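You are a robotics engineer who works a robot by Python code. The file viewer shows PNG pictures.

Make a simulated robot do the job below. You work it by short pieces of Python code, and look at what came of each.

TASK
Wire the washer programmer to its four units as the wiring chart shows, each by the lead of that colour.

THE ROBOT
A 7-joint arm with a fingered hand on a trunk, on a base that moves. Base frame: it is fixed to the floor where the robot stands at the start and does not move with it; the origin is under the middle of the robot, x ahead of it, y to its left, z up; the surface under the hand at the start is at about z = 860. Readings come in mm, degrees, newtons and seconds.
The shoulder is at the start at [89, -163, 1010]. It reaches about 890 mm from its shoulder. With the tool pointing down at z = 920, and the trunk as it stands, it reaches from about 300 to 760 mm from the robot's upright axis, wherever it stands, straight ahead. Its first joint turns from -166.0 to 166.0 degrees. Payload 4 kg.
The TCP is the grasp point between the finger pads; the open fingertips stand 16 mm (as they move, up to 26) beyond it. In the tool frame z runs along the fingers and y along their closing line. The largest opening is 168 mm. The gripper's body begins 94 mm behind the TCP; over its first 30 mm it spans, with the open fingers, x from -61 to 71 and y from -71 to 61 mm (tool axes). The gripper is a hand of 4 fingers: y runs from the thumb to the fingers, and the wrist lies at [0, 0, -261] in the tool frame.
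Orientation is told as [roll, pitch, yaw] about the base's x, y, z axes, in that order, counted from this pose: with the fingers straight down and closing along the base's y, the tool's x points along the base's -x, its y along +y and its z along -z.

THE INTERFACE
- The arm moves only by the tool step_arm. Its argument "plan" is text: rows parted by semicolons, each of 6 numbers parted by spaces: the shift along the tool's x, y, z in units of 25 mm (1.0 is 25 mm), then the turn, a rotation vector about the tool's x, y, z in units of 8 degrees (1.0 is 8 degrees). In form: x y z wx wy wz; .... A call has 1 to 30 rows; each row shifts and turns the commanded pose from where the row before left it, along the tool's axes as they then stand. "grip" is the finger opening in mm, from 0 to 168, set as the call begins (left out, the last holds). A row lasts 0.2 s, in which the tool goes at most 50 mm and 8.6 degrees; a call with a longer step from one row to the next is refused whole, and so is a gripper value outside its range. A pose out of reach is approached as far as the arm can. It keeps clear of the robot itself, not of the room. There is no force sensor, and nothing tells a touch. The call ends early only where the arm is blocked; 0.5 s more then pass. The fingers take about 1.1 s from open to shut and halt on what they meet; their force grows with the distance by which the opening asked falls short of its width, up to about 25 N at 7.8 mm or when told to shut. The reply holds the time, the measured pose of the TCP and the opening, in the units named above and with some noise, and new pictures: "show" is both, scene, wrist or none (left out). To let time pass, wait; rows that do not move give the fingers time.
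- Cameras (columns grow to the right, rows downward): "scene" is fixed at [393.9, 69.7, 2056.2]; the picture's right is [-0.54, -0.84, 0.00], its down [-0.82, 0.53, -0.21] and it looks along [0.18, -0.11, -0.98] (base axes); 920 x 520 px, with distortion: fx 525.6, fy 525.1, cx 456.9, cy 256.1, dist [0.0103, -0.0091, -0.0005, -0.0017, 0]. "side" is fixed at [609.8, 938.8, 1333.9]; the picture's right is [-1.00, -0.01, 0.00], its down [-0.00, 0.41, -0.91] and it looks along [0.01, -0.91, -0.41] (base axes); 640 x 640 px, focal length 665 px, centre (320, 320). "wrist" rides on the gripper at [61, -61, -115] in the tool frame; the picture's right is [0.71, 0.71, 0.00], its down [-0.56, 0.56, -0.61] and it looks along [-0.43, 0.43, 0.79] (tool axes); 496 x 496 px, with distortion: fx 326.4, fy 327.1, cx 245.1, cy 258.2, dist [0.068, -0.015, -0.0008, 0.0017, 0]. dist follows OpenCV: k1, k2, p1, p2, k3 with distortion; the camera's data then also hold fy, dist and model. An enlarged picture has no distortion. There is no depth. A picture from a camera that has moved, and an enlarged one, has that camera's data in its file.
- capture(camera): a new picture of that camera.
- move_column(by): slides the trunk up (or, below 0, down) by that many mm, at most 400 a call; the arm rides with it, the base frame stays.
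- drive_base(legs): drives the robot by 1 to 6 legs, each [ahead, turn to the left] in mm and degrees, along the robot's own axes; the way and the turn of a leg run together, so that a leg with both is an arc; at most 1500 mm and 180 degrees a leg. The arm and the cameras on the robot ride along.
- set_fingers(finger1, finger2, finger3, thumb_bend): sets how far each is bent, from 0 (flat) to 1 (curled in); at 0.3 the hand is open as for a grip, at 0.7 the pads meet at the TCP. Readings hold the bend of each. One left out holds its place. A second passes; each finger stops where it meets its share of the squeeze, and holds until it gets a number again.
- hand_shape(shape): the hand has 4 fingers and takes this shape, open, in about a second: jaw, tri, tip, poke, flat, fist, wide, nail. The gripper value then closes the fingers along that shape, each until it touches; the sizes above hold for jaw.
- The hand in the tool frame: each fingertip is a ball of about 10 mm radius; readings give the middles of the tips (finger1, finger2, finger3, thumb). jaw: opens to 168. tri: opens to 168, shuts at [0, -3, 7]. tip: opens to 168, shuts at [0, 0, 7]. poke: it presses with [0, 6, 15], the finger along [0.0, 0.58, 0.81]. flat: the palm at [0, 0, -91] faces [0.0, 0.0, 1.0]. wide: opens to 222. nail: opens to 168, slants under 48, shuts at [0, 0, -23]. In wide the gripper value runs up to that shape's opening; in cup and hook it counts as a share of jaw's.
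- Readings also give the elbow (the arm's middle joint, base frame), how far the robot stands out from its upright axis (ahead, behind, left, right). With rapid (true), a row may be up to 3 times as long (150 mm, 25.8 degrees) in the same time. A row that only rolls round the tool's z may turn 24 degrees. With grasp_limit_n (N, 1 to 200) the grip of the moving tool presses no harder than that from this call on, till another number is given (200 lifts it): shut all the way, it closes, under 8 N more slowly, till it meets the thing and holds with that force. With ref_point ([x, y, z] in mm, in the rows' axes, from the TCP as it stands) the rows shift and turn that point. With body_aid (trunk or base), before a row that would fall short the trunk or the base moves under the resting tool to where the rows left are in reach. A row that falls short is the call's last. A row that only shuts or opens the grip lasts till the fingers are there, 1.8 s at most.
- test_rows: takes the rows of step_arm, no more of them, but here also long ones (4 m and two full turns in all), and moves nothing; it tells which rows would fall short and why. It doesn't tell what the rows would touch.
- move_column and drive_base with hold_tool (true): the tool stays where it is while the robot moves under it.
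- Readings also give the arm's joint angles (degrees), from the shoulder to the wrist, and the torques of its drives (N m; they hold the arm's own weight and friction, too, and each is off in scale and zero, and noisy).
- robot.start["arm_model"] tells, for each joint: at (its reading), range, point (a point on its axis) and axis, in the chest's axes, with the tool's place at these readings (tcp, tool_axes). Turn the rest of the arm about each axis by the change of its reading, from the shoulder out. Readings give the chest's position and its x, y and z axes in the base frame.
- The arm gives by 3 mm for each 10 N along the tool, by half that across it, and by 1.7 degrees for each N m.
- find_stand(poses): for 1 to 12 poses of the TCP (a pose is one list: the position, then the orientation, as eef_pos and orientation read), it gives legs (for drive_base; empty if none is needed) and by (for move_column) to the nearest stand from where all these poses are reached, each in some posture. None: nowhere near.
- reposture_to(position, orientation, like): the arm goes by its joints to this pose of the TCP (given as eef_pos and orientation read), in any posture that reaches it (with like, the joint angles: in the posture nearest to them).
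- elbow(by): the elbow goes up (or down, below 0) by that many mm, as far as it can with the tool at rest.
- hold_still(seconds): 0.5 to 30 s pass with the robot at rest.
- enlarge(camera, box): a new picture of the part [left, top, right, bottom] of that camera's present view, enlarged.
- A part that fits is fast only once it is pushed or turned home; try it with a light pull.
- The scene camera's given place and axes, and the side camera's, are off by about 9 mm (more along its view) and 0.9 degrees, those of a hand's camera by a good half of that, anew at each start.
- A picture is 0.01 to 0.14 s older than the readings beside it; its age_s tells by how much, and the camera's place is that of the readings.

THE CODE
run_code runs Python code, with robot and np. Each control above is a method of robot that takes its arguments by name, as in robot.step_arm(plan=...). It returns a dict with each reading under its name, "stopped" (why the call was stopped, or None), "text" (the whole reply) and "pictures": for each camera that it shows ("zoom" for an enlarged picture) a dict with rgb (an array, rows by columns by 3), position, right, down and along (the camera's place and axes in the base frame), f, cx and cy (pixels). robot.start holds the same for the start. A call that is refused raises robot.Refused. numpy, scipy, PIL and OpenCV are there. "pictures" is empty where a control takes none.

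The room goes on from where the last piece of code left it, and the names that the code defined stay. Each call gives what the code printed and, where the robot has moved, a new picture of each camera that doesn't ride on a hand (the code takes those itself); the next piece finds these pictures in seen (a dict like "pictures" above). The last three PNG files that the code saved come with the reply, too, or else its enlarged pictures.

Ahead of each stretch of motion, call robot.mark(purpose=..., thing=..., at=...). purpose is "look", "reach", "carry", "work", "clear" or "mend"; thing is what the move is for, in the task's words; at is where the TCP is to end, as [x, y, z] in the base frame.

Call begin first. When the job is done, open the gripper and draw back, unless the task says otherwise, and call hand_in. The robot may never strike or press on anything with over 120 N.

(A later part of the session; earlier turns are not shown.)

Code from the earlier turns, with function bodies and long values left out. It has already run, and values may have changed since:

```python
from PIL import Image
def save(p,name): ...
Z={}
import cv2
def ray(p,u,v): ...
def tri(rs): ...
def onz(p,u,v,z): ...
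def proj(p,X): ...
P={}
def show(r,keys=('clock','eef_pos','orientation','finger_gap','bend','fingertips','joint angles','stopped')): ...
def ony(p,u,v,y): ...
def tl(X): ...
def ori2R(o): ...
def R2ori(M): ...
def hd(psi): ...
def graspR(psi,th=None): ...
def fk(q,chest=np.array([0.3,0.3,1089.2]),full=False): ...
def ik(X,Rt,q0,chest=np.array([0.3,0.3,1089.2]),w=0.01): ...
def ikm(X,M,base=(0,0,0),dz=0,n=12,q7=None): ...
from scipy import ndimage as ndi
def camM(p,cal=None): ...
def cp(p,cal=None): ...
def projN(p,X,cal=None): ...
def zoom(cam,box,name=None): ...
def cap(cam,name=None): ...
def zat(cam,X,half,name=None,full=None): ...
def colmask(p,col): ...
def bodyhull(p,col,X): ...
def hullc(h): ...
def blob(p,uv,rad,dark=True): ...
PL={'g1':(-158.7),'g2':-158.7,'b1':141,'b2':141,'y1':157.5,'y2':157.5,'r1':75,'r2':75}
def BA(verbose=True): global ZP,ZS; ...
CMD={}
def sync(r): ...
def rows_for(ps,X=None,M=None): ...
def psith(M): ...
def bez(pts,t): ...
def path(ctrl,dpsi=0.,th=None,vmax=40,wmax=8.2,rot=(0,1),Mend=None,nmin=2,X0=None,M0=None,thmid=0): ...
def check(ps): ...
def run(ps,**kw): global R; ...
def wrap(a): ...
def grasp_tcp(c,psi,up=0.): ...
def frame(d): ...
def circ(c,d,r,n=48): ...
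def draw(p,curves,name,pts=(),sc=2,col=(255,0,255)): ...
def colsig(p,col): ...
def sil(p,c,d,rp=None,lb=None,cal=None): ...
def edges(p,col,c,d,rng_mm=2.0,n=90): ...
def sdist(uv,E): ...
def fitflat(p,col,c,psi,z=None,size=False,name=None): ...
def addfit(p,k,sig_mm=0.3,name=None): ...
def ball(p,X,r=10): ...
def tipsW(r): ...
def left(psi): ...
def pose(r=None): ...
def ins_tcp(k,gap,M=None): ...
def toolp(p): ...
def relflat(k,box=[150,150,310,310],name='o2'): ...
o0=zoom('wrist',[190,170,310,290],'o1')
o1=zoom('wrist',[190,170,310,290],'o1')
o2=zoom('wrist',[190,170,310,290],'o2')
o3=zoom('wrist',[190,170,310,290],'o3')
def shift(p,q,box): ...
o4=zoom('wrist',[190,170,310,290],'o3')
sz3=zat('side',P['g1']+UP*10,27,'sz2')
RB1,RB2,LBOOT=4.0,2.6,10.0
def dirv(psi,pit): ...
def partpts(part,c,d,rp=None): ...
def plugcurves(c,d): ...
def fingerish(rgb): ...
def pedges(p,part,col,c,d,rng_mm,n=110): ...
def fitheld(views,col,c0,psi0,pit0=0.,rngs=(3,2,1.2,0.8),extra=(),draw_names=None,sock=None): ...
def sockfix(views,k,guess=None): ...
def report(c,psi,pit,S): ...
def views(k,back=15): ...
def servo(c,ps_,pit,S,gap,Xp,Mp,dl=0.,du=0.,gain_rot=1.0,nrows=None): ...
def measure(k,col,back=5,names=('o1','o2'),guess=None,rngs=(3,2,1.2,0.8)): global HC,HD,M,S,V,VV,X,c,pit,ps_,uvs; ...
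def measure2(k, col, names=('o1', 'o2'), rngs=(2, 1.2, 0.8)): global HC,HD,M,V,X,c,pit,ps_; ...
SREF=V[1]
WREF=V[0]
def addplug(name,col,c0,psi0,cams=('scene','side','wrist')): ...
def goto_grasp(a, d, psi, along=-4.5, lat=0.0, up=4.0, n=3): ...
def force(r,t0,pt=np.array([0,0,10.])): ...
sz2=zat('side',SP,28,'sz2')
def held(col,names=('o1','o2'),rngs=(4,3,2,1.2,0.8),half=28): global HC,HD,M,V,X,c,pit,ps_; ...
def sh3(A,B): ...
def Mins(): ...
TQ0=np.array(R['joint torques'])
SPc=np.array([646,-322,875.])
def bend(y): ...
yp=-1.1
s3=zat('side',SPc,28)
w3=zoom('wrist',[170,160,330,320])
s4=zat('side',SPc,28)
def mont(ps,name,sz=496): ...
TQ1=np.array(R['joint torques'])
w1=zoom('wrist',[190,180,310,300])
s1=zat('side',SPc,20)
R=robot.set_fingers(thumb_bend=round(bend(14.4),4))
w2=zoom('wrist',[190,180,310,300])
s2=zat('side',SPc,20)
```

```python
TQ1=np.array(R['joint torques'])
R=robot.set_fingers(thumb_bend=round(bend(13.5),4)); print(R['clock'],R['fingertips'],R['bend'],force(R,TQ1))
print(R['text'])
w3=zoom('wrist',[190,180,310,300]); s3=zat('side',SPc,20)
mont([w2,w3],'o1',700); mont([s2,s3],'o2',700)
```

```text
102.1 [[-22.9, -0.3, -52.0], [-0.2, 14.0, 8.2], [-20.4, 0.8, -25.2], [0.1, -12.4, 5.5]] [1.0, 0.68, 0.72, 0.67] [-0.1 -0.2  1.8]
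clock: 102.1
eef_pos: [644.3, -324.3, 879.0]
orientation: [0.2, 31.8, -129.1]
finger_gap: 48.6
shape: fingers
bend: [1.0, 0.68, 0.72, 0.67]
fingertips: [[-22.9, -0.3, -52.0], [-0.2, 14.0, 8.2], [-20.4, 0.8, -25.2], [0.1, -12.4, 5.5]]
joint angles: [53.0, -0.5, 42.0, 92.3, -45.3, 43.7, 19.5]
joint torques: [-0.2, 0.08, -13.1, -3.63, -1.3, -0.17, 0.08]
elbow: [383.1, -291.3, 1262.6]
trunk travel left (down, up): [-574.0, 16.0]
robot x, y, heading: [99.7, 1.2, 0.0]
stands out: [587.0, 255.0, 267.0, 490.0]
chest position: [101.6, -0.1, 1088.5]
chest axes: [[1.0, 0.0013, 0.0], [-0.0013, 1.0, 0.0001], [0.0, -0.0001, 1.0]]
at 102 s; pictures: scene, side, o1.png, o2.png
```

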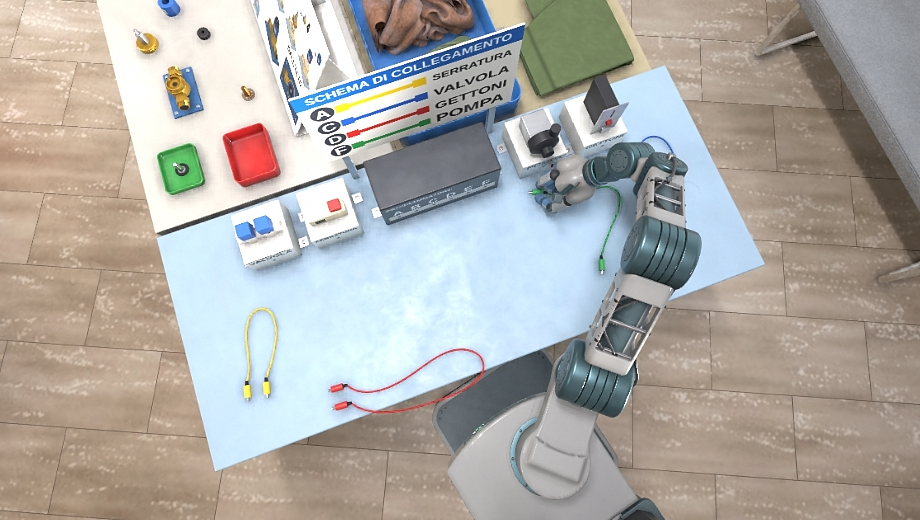

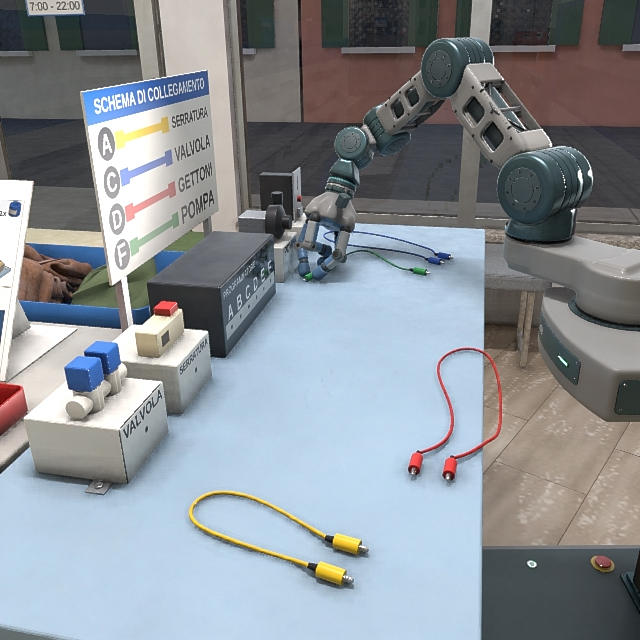

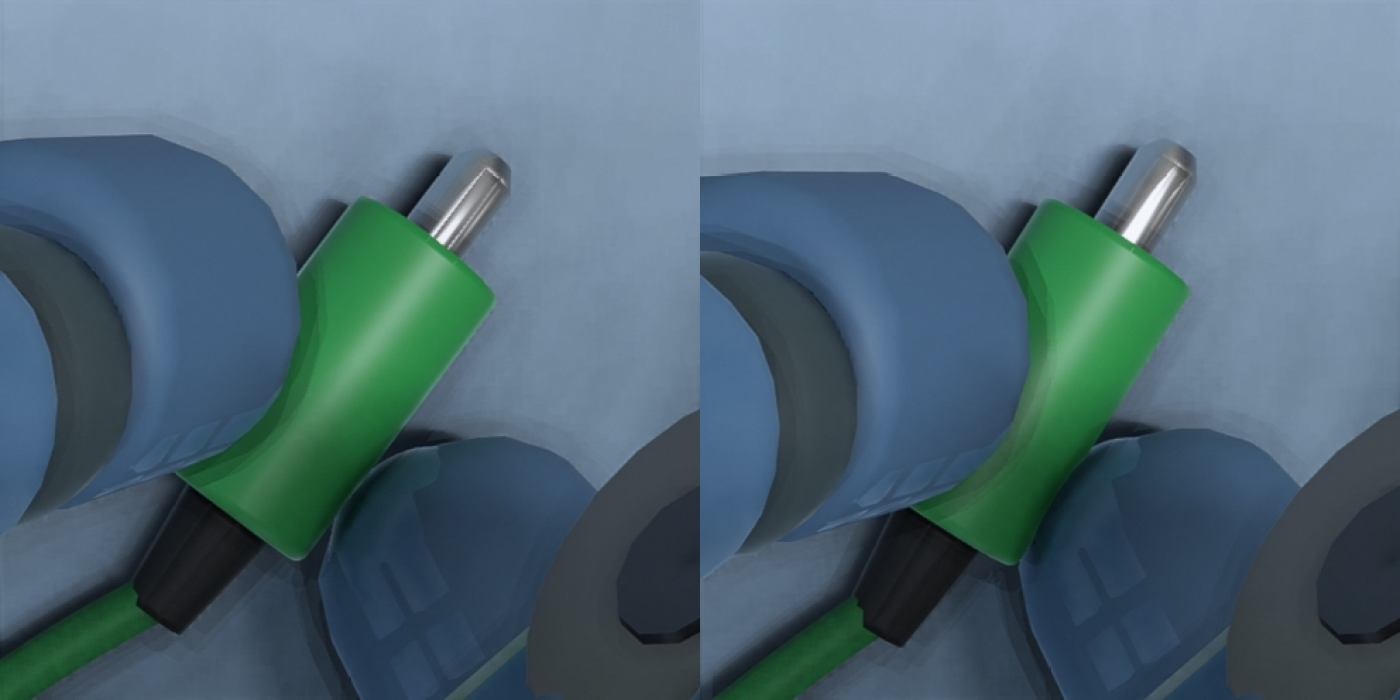

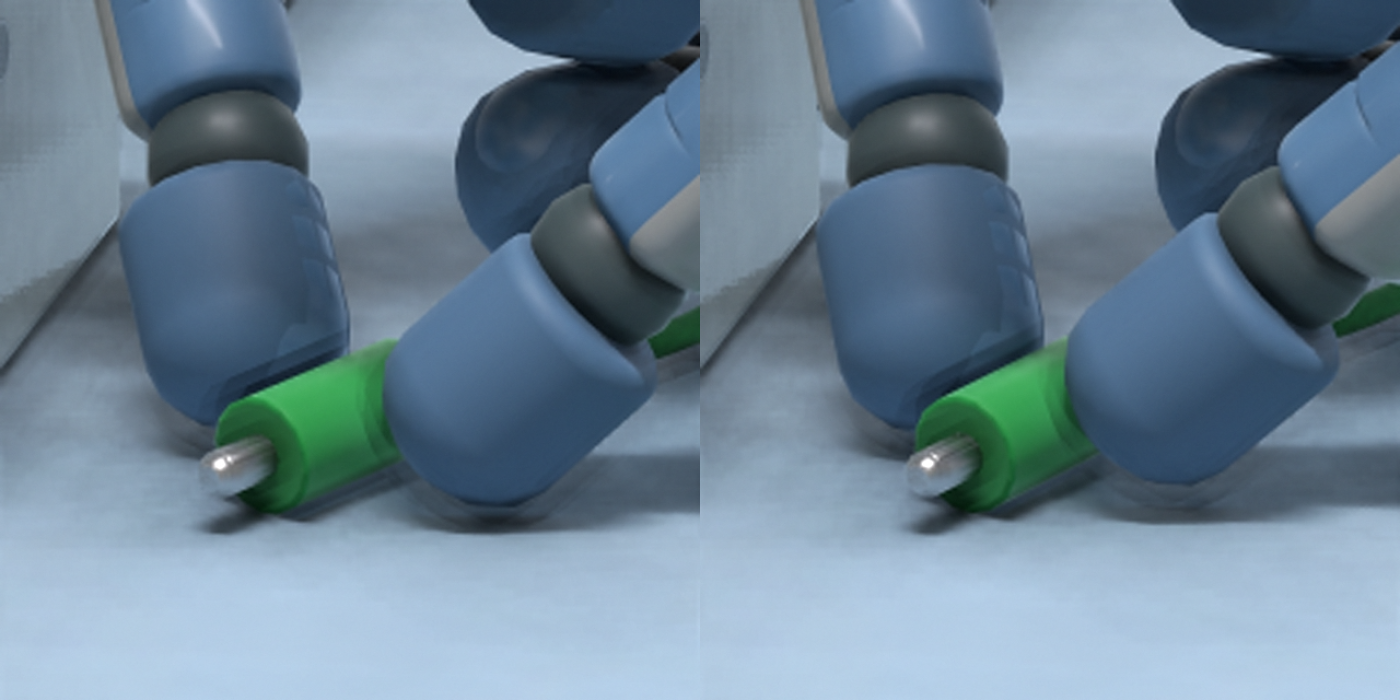

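```python
robot.mark(purpose='carry',thing='green lead plug',at=(CMD['X']+[0,0,8]).tolist())
run([(CMD['X']+[0,0,8.],CMD['M'])]); print(R['fingertips'])
w4=zoom('wrist',[190,180,310,300]); s4=zat('side',SPc,20)
R=robot.hold_still(seconds=0.5); print(R['clock'],R['fingertips'])
w5=zoom('wrist',[190,180,310,300]); s5=zat('side',SPc,20)
mont([w3,w4,w5],'o1',600); mont([s3,s4,s5],'o2',600)
```

```text
t 102.7 pos [643.5, -323.3, 885.1] err [-1.85, -0.3, -1.32] [-0.15, 0.13, -0.2] q [53.0, -0.4, 41.3, 92.2, -45.8, 44.3, 20.3] stopped None
[[-22.9, -0.3, -52.0], [0.0, 12.4, 6.6], [-20.4, 0.8, -25.2], [0.0, -14.3, 6.8]]
103.2 [[-22.9, -0.3, -52.0], [-0.7, 13.1, 5.4], [-20.4, 0.8, -25.2], [-0.4, -12.9, 7.4]]
at 103 s; pictures: scene, side, o1.png, o2.png
```

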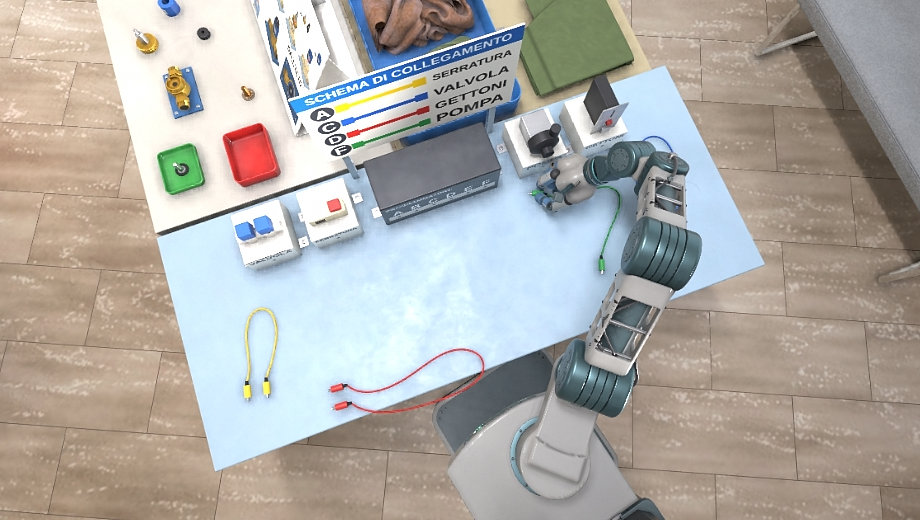

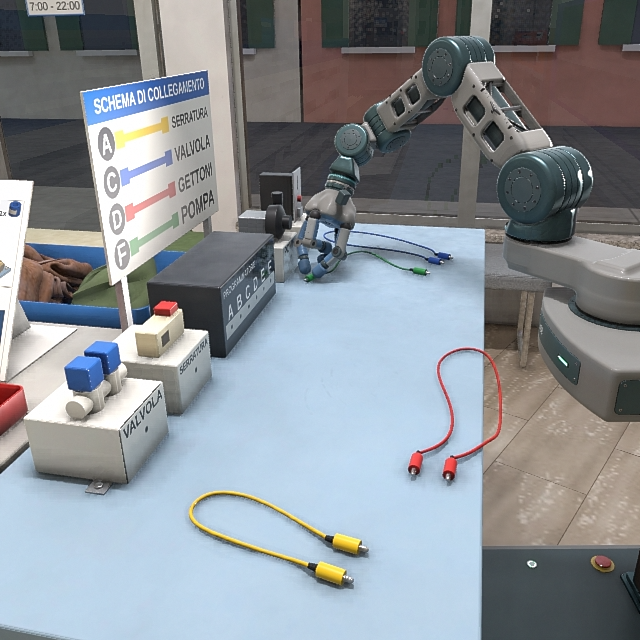

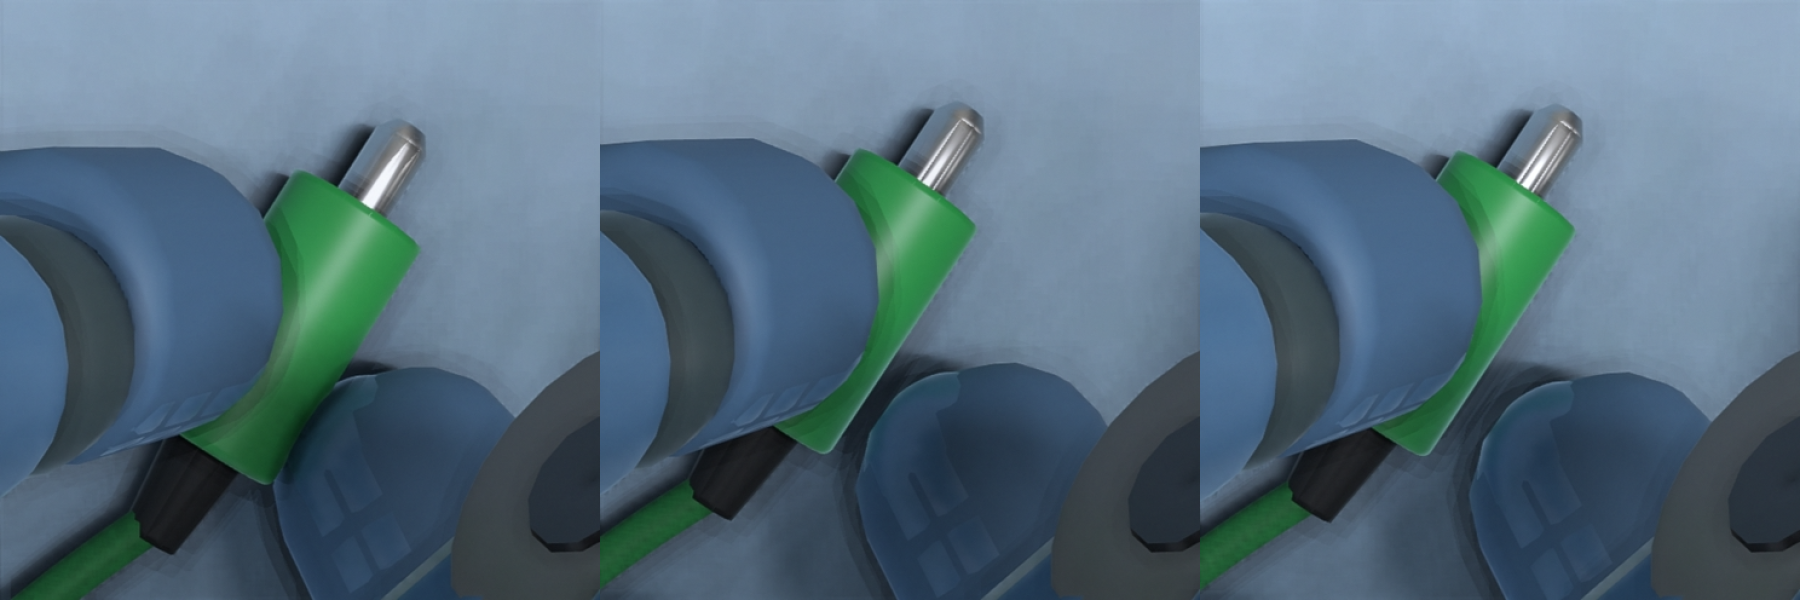

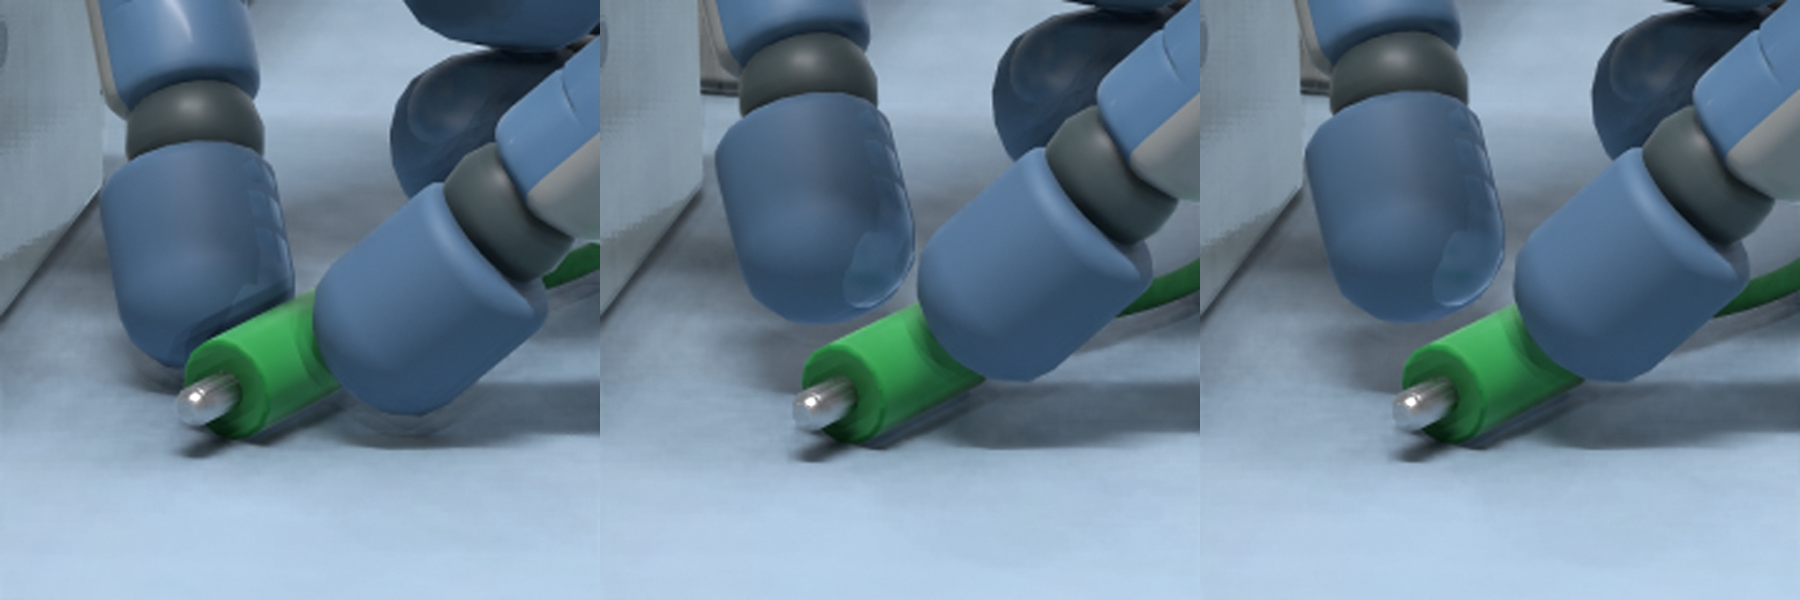

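```python
a,d=relflat('g1',[170,160,330,320],'o1')
s=zat('side',SPc,20); a2=fitflat(s,'g',a[0],a[1]); print(a2[0],a2[1])
```

```text
g1 [ 647.33 -315.9   869.27] 53.8 (54, 0.025095466660430197) pinch rel: along -5.0 left -3.5 up 10.7 psi tool 50.7 tcp [ 644.84 -324.84  885.96]
[ 646.93 -314.28  869.27] 54.863527336450026
at 103 s; pictures: o1.png
```

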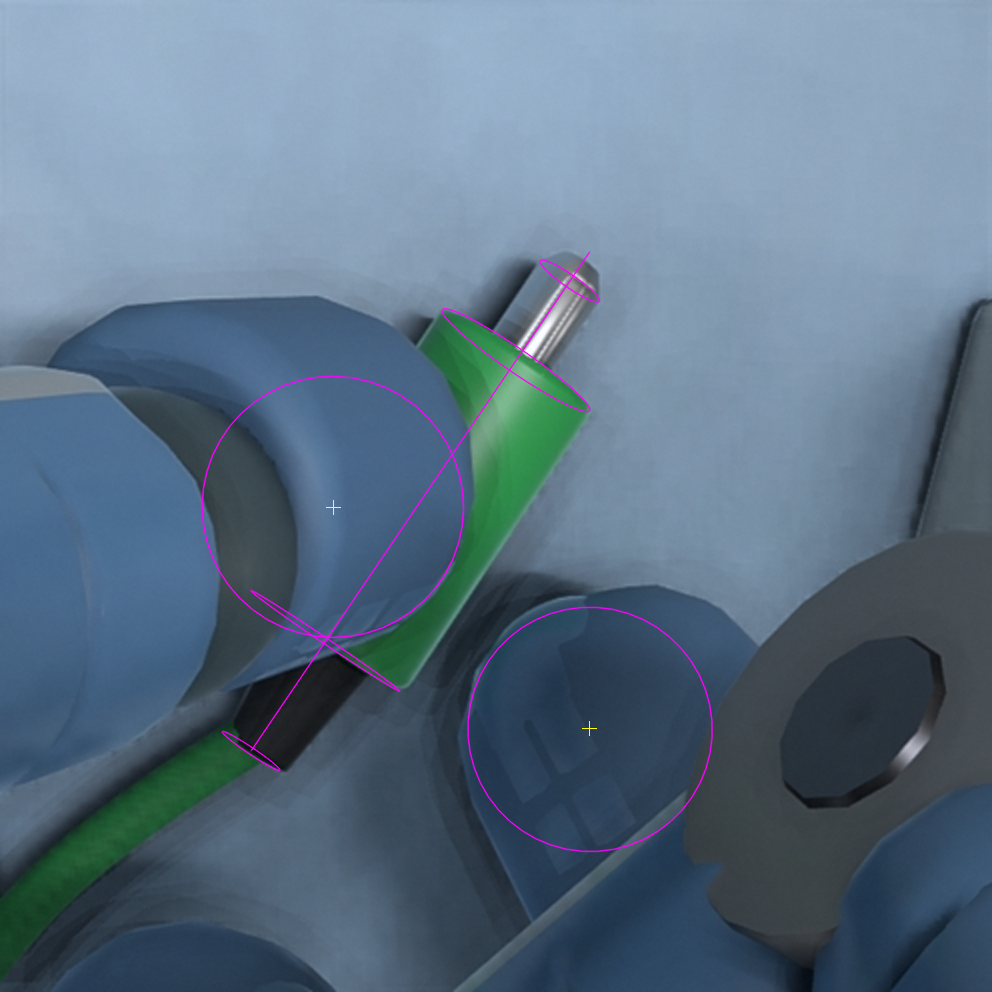

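```python
P['g1']=a[0]; PL['g1']=a[1]
TQu=np.array(R['joint torques'])
ps=goto_grasp(a,d,53.0,along=-3.5,lat=-0.3,up=2.2,n=2)
ps=[(np.r_[ps[0][0][:2],CMD['X'][2]-0.5],ps[0][1]),(np.r_[ps[0][0][:2],CMD['X'][2]-5],ps[0][1]),ps[1]]
print([p_[0] for p_ in ps])
robot.mark(purpose='mend',thing='green lead plug',at=ps[-1][0].tolist())
run(ps); print(R['fingertips'],force(R,TQ0),force(R,TQ1))
w1=zoom('wrist',[190,180,310,300]); s1=zat('side',SPc,20)
a,d=relflat('g1',[170,160,330,320],None)
mont([w1,s1],'o1',700)
```

```text
[array([ 643.79, -320.  ,  885.92]), array([ 643.79, -320.  ,  881.42]), array([ 643.79, -320.  ,  877.89])]
t 104.2 pos [642.3, -319.8, 878.0] err [-1.49, 0.2, 0.11] [-0.13, -0.01, -0.15] q [53.0, -0.7, 42.6, 91.5, -45.9, 44.7, 18.4] stopped None
[[-22.9, -0.3, -52.0], [0.5, 13.6, 7.1], [-20.4, 0.8, -25.2], [0.5, -14.4, 7.1]] [1.3 0.2 3.1] [0.8 0.4 3.8]
g1 [ 645.73 -314.99  869.27] 53.9 (64, 0.09338422886567427) pinch rel: along -3.5 left -1.3 up 3.2 psi tool 52.8 tcp [ 642.43 -321.53  878.45]
at 104 s; pictures: scene, side, o1.png
```

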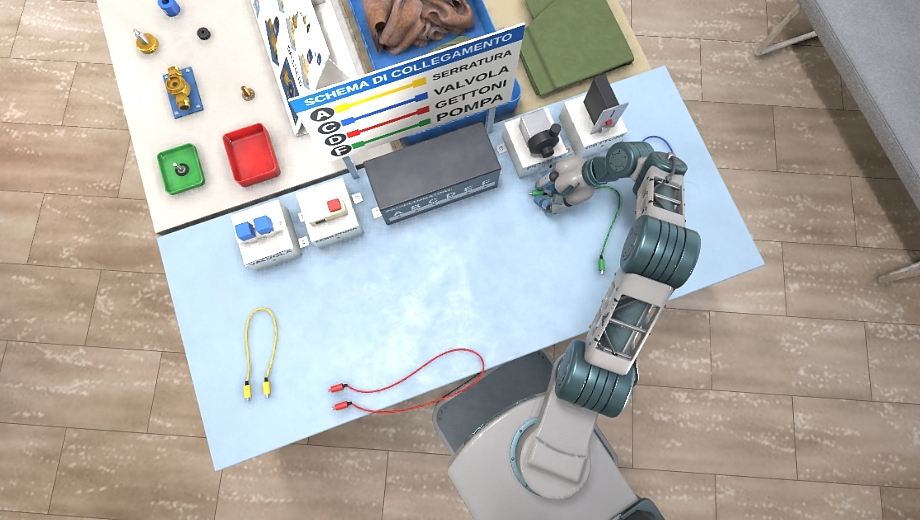

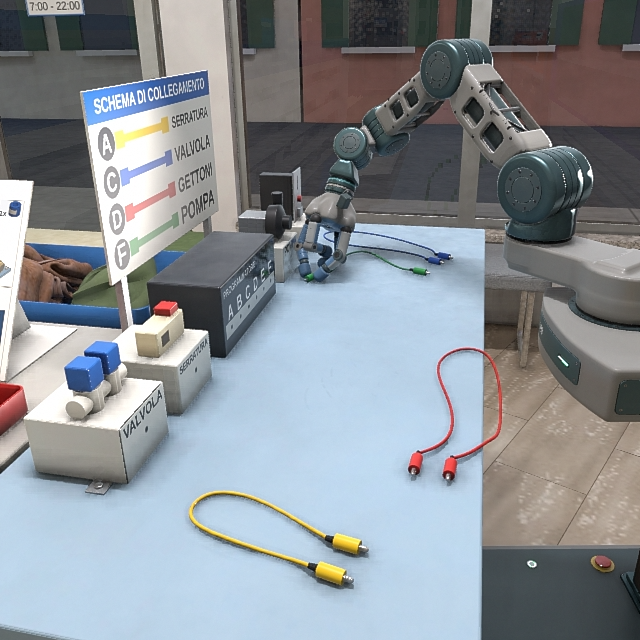

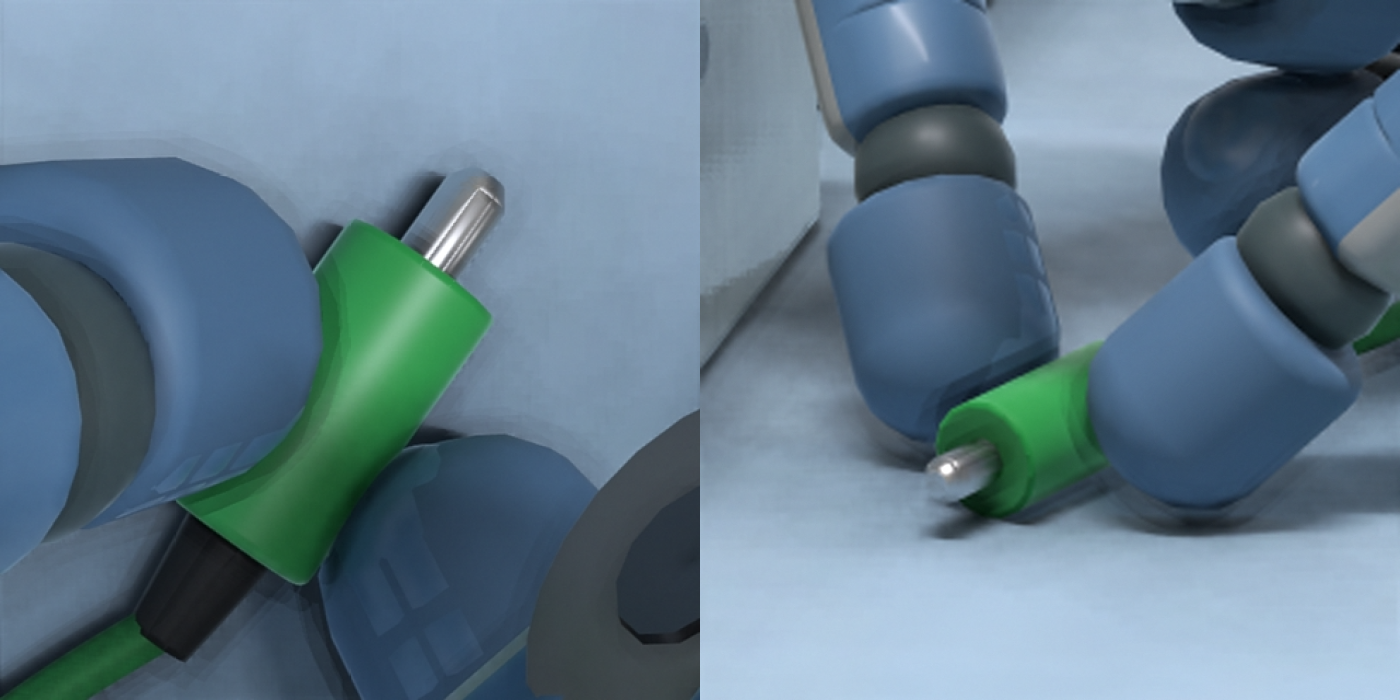

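```python
robot.mark(purpose='carry',thing='green lead plug',at=(CMD['X']+[0,0,8]).tolist())
run([(CMD['X']+[0,0,8.],CMD['M'])]); print(R['fingertips'])
w4=zoom('wrist',[190,180,310,300]); s4=zat('side',SPc,20)
R=robot.hold_still(seconds=0.5); print(R['clock'],R['fingertips'])
w5=zoom('wrist',[190,180,310,300]); s5=zat('side',SPc,20)
mont([w1,w4,w5],'o1',600); mont([s1,s4,s5],'o2',600)
print([p.get('age_s') for p in (w4,s4,w5,s5)])
```

```text
t 104.9 pos [642.5, -320.2, 884.8] err [-1.29, -0.2, -1.09] [-0.16, 0.12, -0.2] q [52.9, -0.5, 41.8, 91.5, -46.6, 45.5, 19.4] stopped None
[[-22.9, -0.3, -52.0], [0.4, 13.6, 6.9], [-20.4, 0.8, -25.2], [0.2, -12.9, 6.5]]
105.4 [[-22.9, -0.3, -52.0], [-0.1, 13.1, 6.0], [-20.4, 0.8, -25.2], [-1.1, -14.1, 5.7]]
[0.023, 0.018, 0.034, 0.029]
at 105 s; pictures: scene, side, o1.png, o2.png
```

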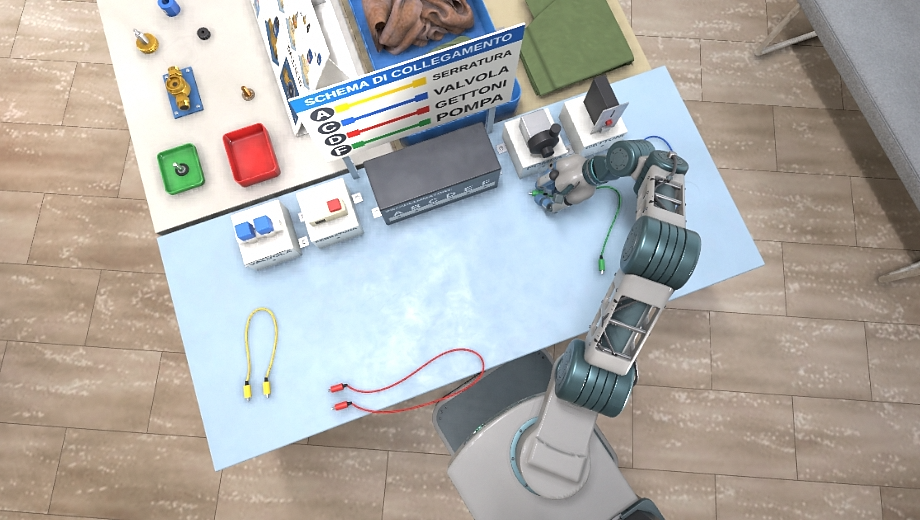

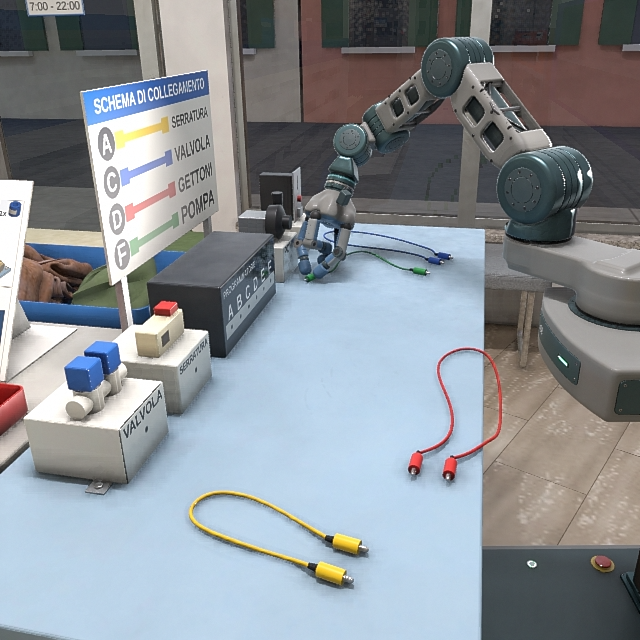

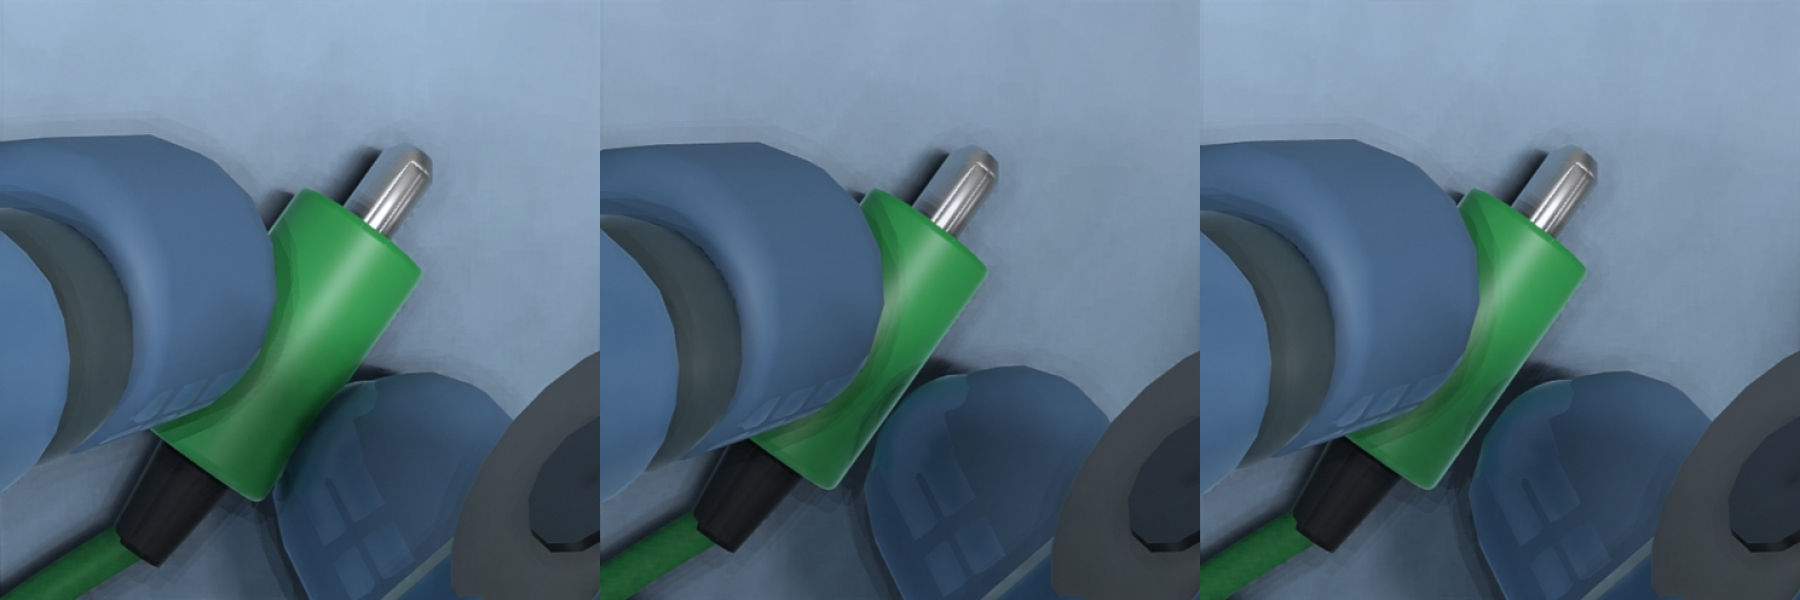

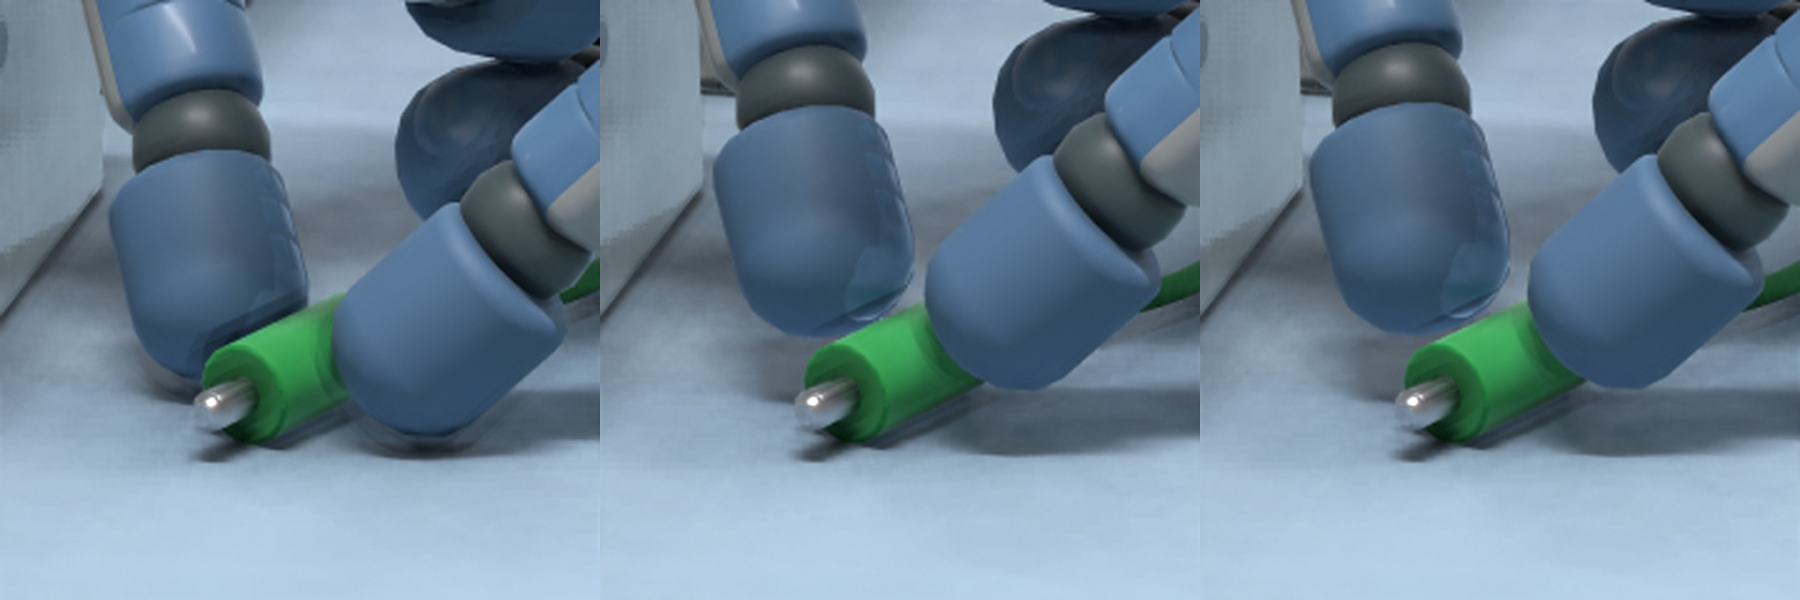

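```python
ws=[w5]
for i in range(3):
    R=robot.hold_still(seconds=0.5); ws.append(zoom('wrist',[190,180,310,300])); print(R['clock'],R['fingertips'],ws[-1]['age_s'])
for i in range(4):
    ws.append(zoom('wrist',[190,180,310,300])); print(ws[-1]['age_s'])
def edgepos(p):
    g=p['rgb'].astype(float).mean(2); 
    def sub(prof):
        d=np.abs(np.diff(ndi.gaussian_filter1d(prof,1.0))); i=int(np.argmax(d)); i=min(max(i,1),len(d)-2); return i+0.5*(d[i-1]-d[i+1])/(d[i-1]-2*d[i]+d[i+1])
    return [round(95+sub(g[95:140,60:110].mean(1)),2), round(285+sub(g[285:330,335:350].mean(1)),2), round(150+sub(g[150:195,2:12].mean(1)),2)]
for p in ws: print(edgepos(p))
```

```text
105.9 [[-22.9, -0.3, -52.0], [-0.1, 13.1, 6.0], [-20.4, 0.8, -25.2], [-1.1, -14.1, 5.7]] 0.045
106.4 [[-22.9, -0.3, -52.0], [-0.1, 13.1, 6.0], [-20.4, 0.8, -25.2], [-1.1, -14.1, 5.7]] 0.022
107.0 [[-22.9, -0.3, -52.0], [-0.1, 13.1, 6.0], [-20.4, 0.8, -25.2], [-1.1, -14.1, 5.7]] 0.033
0.033
0.033
0.033
0.033
[np.float64(114.83), np.float64(306.14), np.float64(173.01)]
[np.float64(114.84), np.float64(306.13), np.float64(173.0)]
[np.float64(114.83), np.float64(306.14), np.float64(172.99)]
[np.float64(114.83), np.float64(306.14), np.float64(173.0)]
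[np.float64(114.83), np.float64(306.15), np.float64(172.99)]
[np.float64(114.83), np.float64(306.15), np.float64(172.98)]
[np.float64(114.83), np.float64(306.14), np.float64(173.01)]
[np.float64(114.83), np.float64(306.15), np.float64(172.99)]
at 107 s; pictures: scene, side, 374_zoom.png, 375_zoom.png, 376_zoom.png
```

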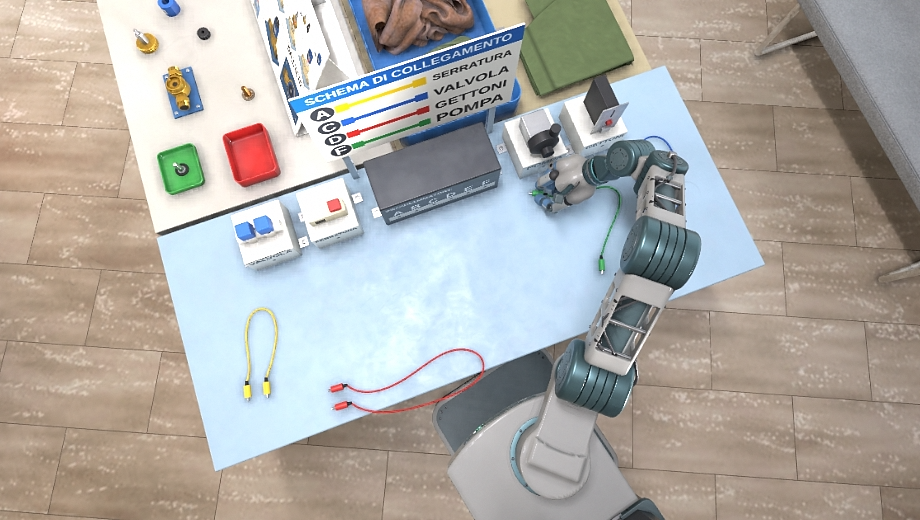

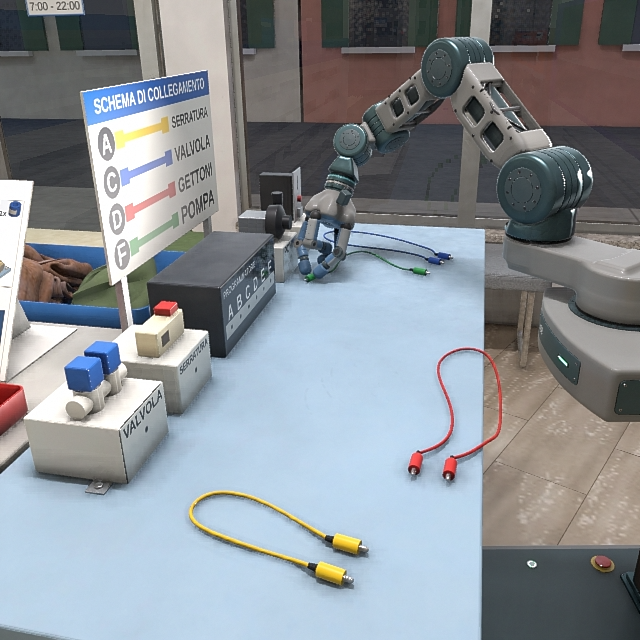

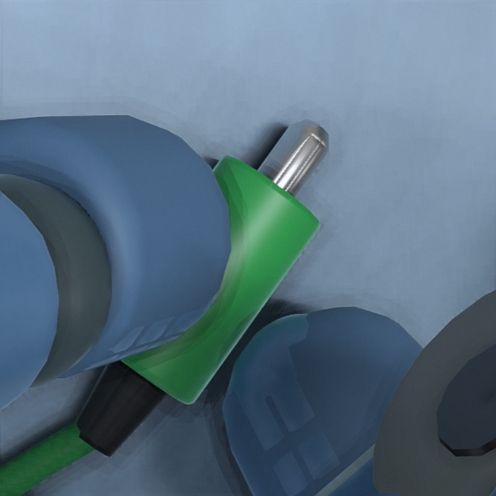

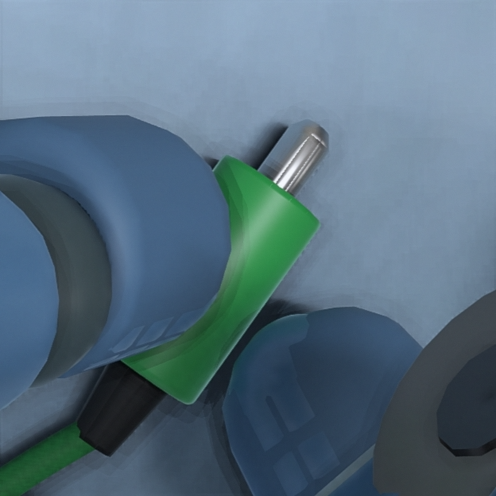

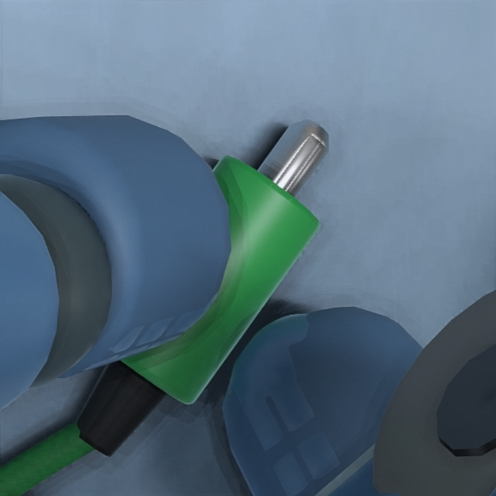

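```python
def desc(v):
    if isinstance(v,dict) and 'rgb' in v: return (v.get('cam'),v['rgb'].shape,round(v['f']),np.round(v['position']).tolist())
    if isinstance(v,(list,tuple)) and len(v) and isinstance(v[0],dict): return [desc(u) for u in v]
    return None
for k,v in list(globals().items()):
    d_=desc(v)
    if d_: print(k,d_)
print({k:desc(v) for k,v in Z.items()})
print(type(RB1),type(RB2),type(WREF),type(SREF))
import os; print(os.getcwd(), sorted(os.listdir('.'))[-40:], len(os.listdir('.')))
```

```text
W0 ('wrist', (496, 496, 3), 326, [242.0, -446.0, 1244.0])
S0 (None, (520, 920, 3), 526, [394.0, 70.0, 2056.0])
p ('wrist', (496, 496, 3), 1353, [588.0, -291.0, 1016.0])
hs ('side', (640, 640, 3), 2836, [610.0, 939.0, 1334.0])
W1 ('wrist', (496, 496, 3), 326, [344.0, -446.0, 1244.0])
W2 ('wrist', (496, 496, 3), 326, [458.0, -356.0, 1068.0])
wb ('wrist', (496, 496, 3), 1837, [458.0, -356.0, 1068.0])
wg ('wrist', (496, 496, 3), 1254, [458.0, -356.0, 1068.0])
wq ('wrist', (496, 496, 3), 1016, [594.0, -292.0, 1016.0])
W3 ('wrist', (496, 496, 3), 326, [458.0, -355.0, 1019.0])
sz ('side', (640, 640, 3), 7595, [610.0, 939.0, 1334.0])
wq0 ('wrist', (496, 496, 3), 1353, [462.0, -353.0, 1010.0])
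cs ('scene', (518, 920, 3), 1812, [394.0, 70.0, 2056.0])
o0 ('wrist', (496, 496, 3), 1353, [461.0, -354.0, 1009.0])
o1 ('wrist', (496, 496, 3), 1353, [461.0, -353.0, 1010.0])
o2 ('wrist', (496, 496, 3), 1353, [462.0, -353.0, 1017.0])
o3 ('wrist', (496, 496, 3), 1353, [462.0, -353.0, 1017.0])
sz2 ('side', (640, 640, 3), 7595, [610.0, 939.0, 1334.0])
o4 ('wrist', (496, 496, 3), 1353, [462.0, -353.0, 1017.0])
sz3 ('side', (640, 640, 3), 7877, [610.0, 939.0, 1334.0])
A ('wrist', (496, 496, 3), 1353, [462.0, -353.0, 1017.0])
B ('wrist', (496, 496, 3), 1353, [462.0, -353.0, 1017.0])
C ('side', (640, 640, 3), 7877, [610.0, 939.0, 1334.0])
D ('side', (640, 640, 3), 7877, [610.0, 939.0, 1334.0])
W4 ('wrist', (496, 496, 3), 326, [642.0, -278.0, 1043.0])
V [('wrist', (496, 496, 3), 1163, [643.0, -283.0, 1044.0]), ('side', (640, 640, 3), 7595, [610.0, 939.0, 1334.0])]
VV [('wrist', (496, 496, 3), 1163, [643.0, -283.0, 1044.0]), ('side', (640, 640, 3), 7595, [610.0, 939.0, 1334.0])]
SREF ('side', (640, 640, 3), 7595, [610.0, 939.0, 1334.0])
WREF ('wrist', (496, 496, 3), 1163, [667.0, -282.0, 1044.0])
W5 ('wrist', (496, 496, 3), 326, [582.0, -307.0, 1033.0])
w_a ('wrist', (496, 496, 3), 1016, [594.0, -292.0, 1009.0])
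w_b ('wrist', (496, 496, 3), 1016, [592.0, -292.0, 1009.0])
w ('wrist', (496, 496, 3), 326, [643.0, -283.0, 1044.0])
s ('side', (640, 640, 3), 10633, [610.0, 939.0, 1334.0])
sc ('scene', (520, 920, 3), 526, [394.0, 70.0, 2056.0])
z1 ('wrist', (496, 496, 3), 1016, [592.0, -292.0, 1009.0])
z2 ('side', (640, 640, 3), 5317, [610.0, 939.0, 1334.0])
s1 ('side', (640, 640, 3), 10633, [610.0, 939.0, 1334.0])
w1 ('wrist', (496, 496, 3), 1353, [588.0, -292.0, 1008.0])
s2 ('side', (640, 640, 3), 10633, [610.0, 939.0, 1334.0])
w2 ('wrist', (496, 496, 3), 1353, [593.0, -292.0, 1009.0])
s3 ('side', (640, 640, 3), 10633, [610.0, 939.0, 1334.0])
w3 ('wrist', (496, 496, 3), 1353, [592.0, -292.0, 1009.0])
s4 ('side', (640, 640, 3), 10633, [610.0, 939.0, 1334.0])
w4 ('wrist', (496, 496, 3), 1353, [588.0, -291.0, 1016.0])
w5 ('wrist', (496, 496, 3), 1353, [588.0, -291.0, 1016.0])
s5 ('side', (640, 640, 3), 10633, [610.0, 939.0, 1334.0])
ws [('wrist', (496, 496, 3), 1353, [588.0, -291.0, 1016.0]), ('wrist', (496, 496, 3), 1353, [588.0, -291.0, 1016.0]), ('wrist', (496, 496, 3), 1353, [588.0, -291.0, 1016.0]), ('wrist', (496, 496, 3), 1353, [588.0, -291.0, 1016.0]), ('wrist', (496, 496, 3), 1353, [588.0, -291.0, 1016.0]), ('wrist', (496, 496, 3), 1353, [588.0, -291.0, 1016.0]), ('wrist', (496, 496, 3), 1353, [588.0, -291.0, 1016.0]), ('wrist', (496, 496, 3), 1353, [588.0, -291.0, 1016.0])]
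{'s1': ('side', (640, 640, 3), 3544, [610.0, 939.0, 1334.0]), 's2': ('side', (640, 640, 3), 3272, [610.0, 939.0, 1334.0]), 'c1': ('scene', (518, 920, 3), 2472, [394.0, 70.0, 2056.0]), 'c2': ('scene', (518, 920, 3), 2721, [394.0, 70.0, 2056.0]), 'c3': ('scene', (518, 920, 3), 3222, [394.0, 70.0, 2056.0]), 's3': ('side', (640, 640, 3), 4253, [610.0, 939.0, 1334.0]), 'c4': ('scene', (518, 920, 3), 3238, [394.0, 70.0, 2056.0]), 's4': ('side', (640, 640, 3), 4253, [610.0, 939.0, 1334.0]), 'b': ('side', (640, 640, 3), 4253, [610.0, 939.0, 1334.0]), 'c': ('scene', (518, 920, 3), 1943, [394.0, 70.0, 2056.0]), 'h1': ('side', (640, 640, 3), 5317, [610.0, 939.0, 1334.0]), 'h2': ('scene', (518, 920, 3), 2262, [394.0, 70.0, 2056.0]), 'h3': ('side', (640, 640, 3), 2127, [610.0, 939.0, 1334.0]), 'w1': ('side', (496, 496, 3), 822, [243.0, -446.0, 1244.0]), 'w2': ('side', (640, 640, 3), 2127, [610.0, 939.0, 1334.0]), 'w3': ('side', (640, 640, 3), 2127, [610.0, 939.0, 1334.0]), 'W1': ('wrist', (496, 496, 3), 326, [344.0, -446.0, 1244.0]), 'W2': ('wrist', (496, 496, 3), 326, [458.0, -356.0, 1068.0]), 'wz': ('wrist', (496, 496, 3), 1162, [458.0, -356.0, 1068.0]), 'wb': ('wrist', (496, 496, 3), 1837, [458.0, -356.0, 1068.0]), 'wg': ('wrist', (496, 496, 3), 1254, [458.0, -356.0, 1068.0]), 'sz': ('side', (640, 640, 3), 7595, [610.0, 939.0, 1334.0]), 'o1': ('wrist', (496, 496, 3), 1016, [592.0, -292.0, 1009.0]), 'o2': ('side', (640, 640, 3), 7595, [610.0, 939.0, 1334.0]), 'cs': ('scene', (518, 920, 3), 5428, [394.0, 70.0, 2056.0]), 'sz2': ('side', (640, 640, 3), 7595, [610.0, 939.0, 1334.0]), 'o3': ('scene', (518, 920, 3), 1812, [394.0, 70.0, 2056.0]), 'W4': ('wrist', (496, 496, 3), 326, [642.0, -278.0, 1043.0]), 'W5': ('wrist', (496, 496, 3), 326, [582.0, -307.0, 1033.0]), 'w.png': ('wrist', (496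, 496, 3), 326, [592.0, -292.0, 1009.0]), 's.png': ('side', (640, 640, 3), 665, [610.0, 939.0, 1334.0]), 'sc.png': ('scene', (520, 920, 3), 526, [394.0, 70.0, 2056.0])}
<class 'float'> <class 'float'> <class 'dict'> <class 'dict'>
/workdir/runs/start0 ['.new', '.shown', 'W1.png', 'W2.png', 'W4.png', 'W5.png', 'a.png', 'b.png', 'c.png', 'c1.png', 'c2.png', 'c3.png', 'c4.png', 'cs.png', 'h1.png', 'h2.png', 'h3.png', 'now.json', 'o1.png', 'o2.png', 'o3.png', 'pics', 'printed.txt', 's.png.png', 's1.png', 's2.png', 's3.png', 's4.png', 'sc.png.png', 'sz.png', 'sz2.png', 'w.png', 'w.png.png', 'w0.png', 'w1.png', 'w2.png', 'w3.png', 'wb.png', 'wg.png', 'wz.png'] 42
at 107 s; pictures: none, as the robot has not moved
```

```python
mont([o0,o1,o2],'o1',600)
mont([o3,o4,w1],'o2',600)
mont([sz2,sz3,SREF],'o3',600)
```

```text
at 107 s; pictures: o1.png, o2.png, o3.png
```

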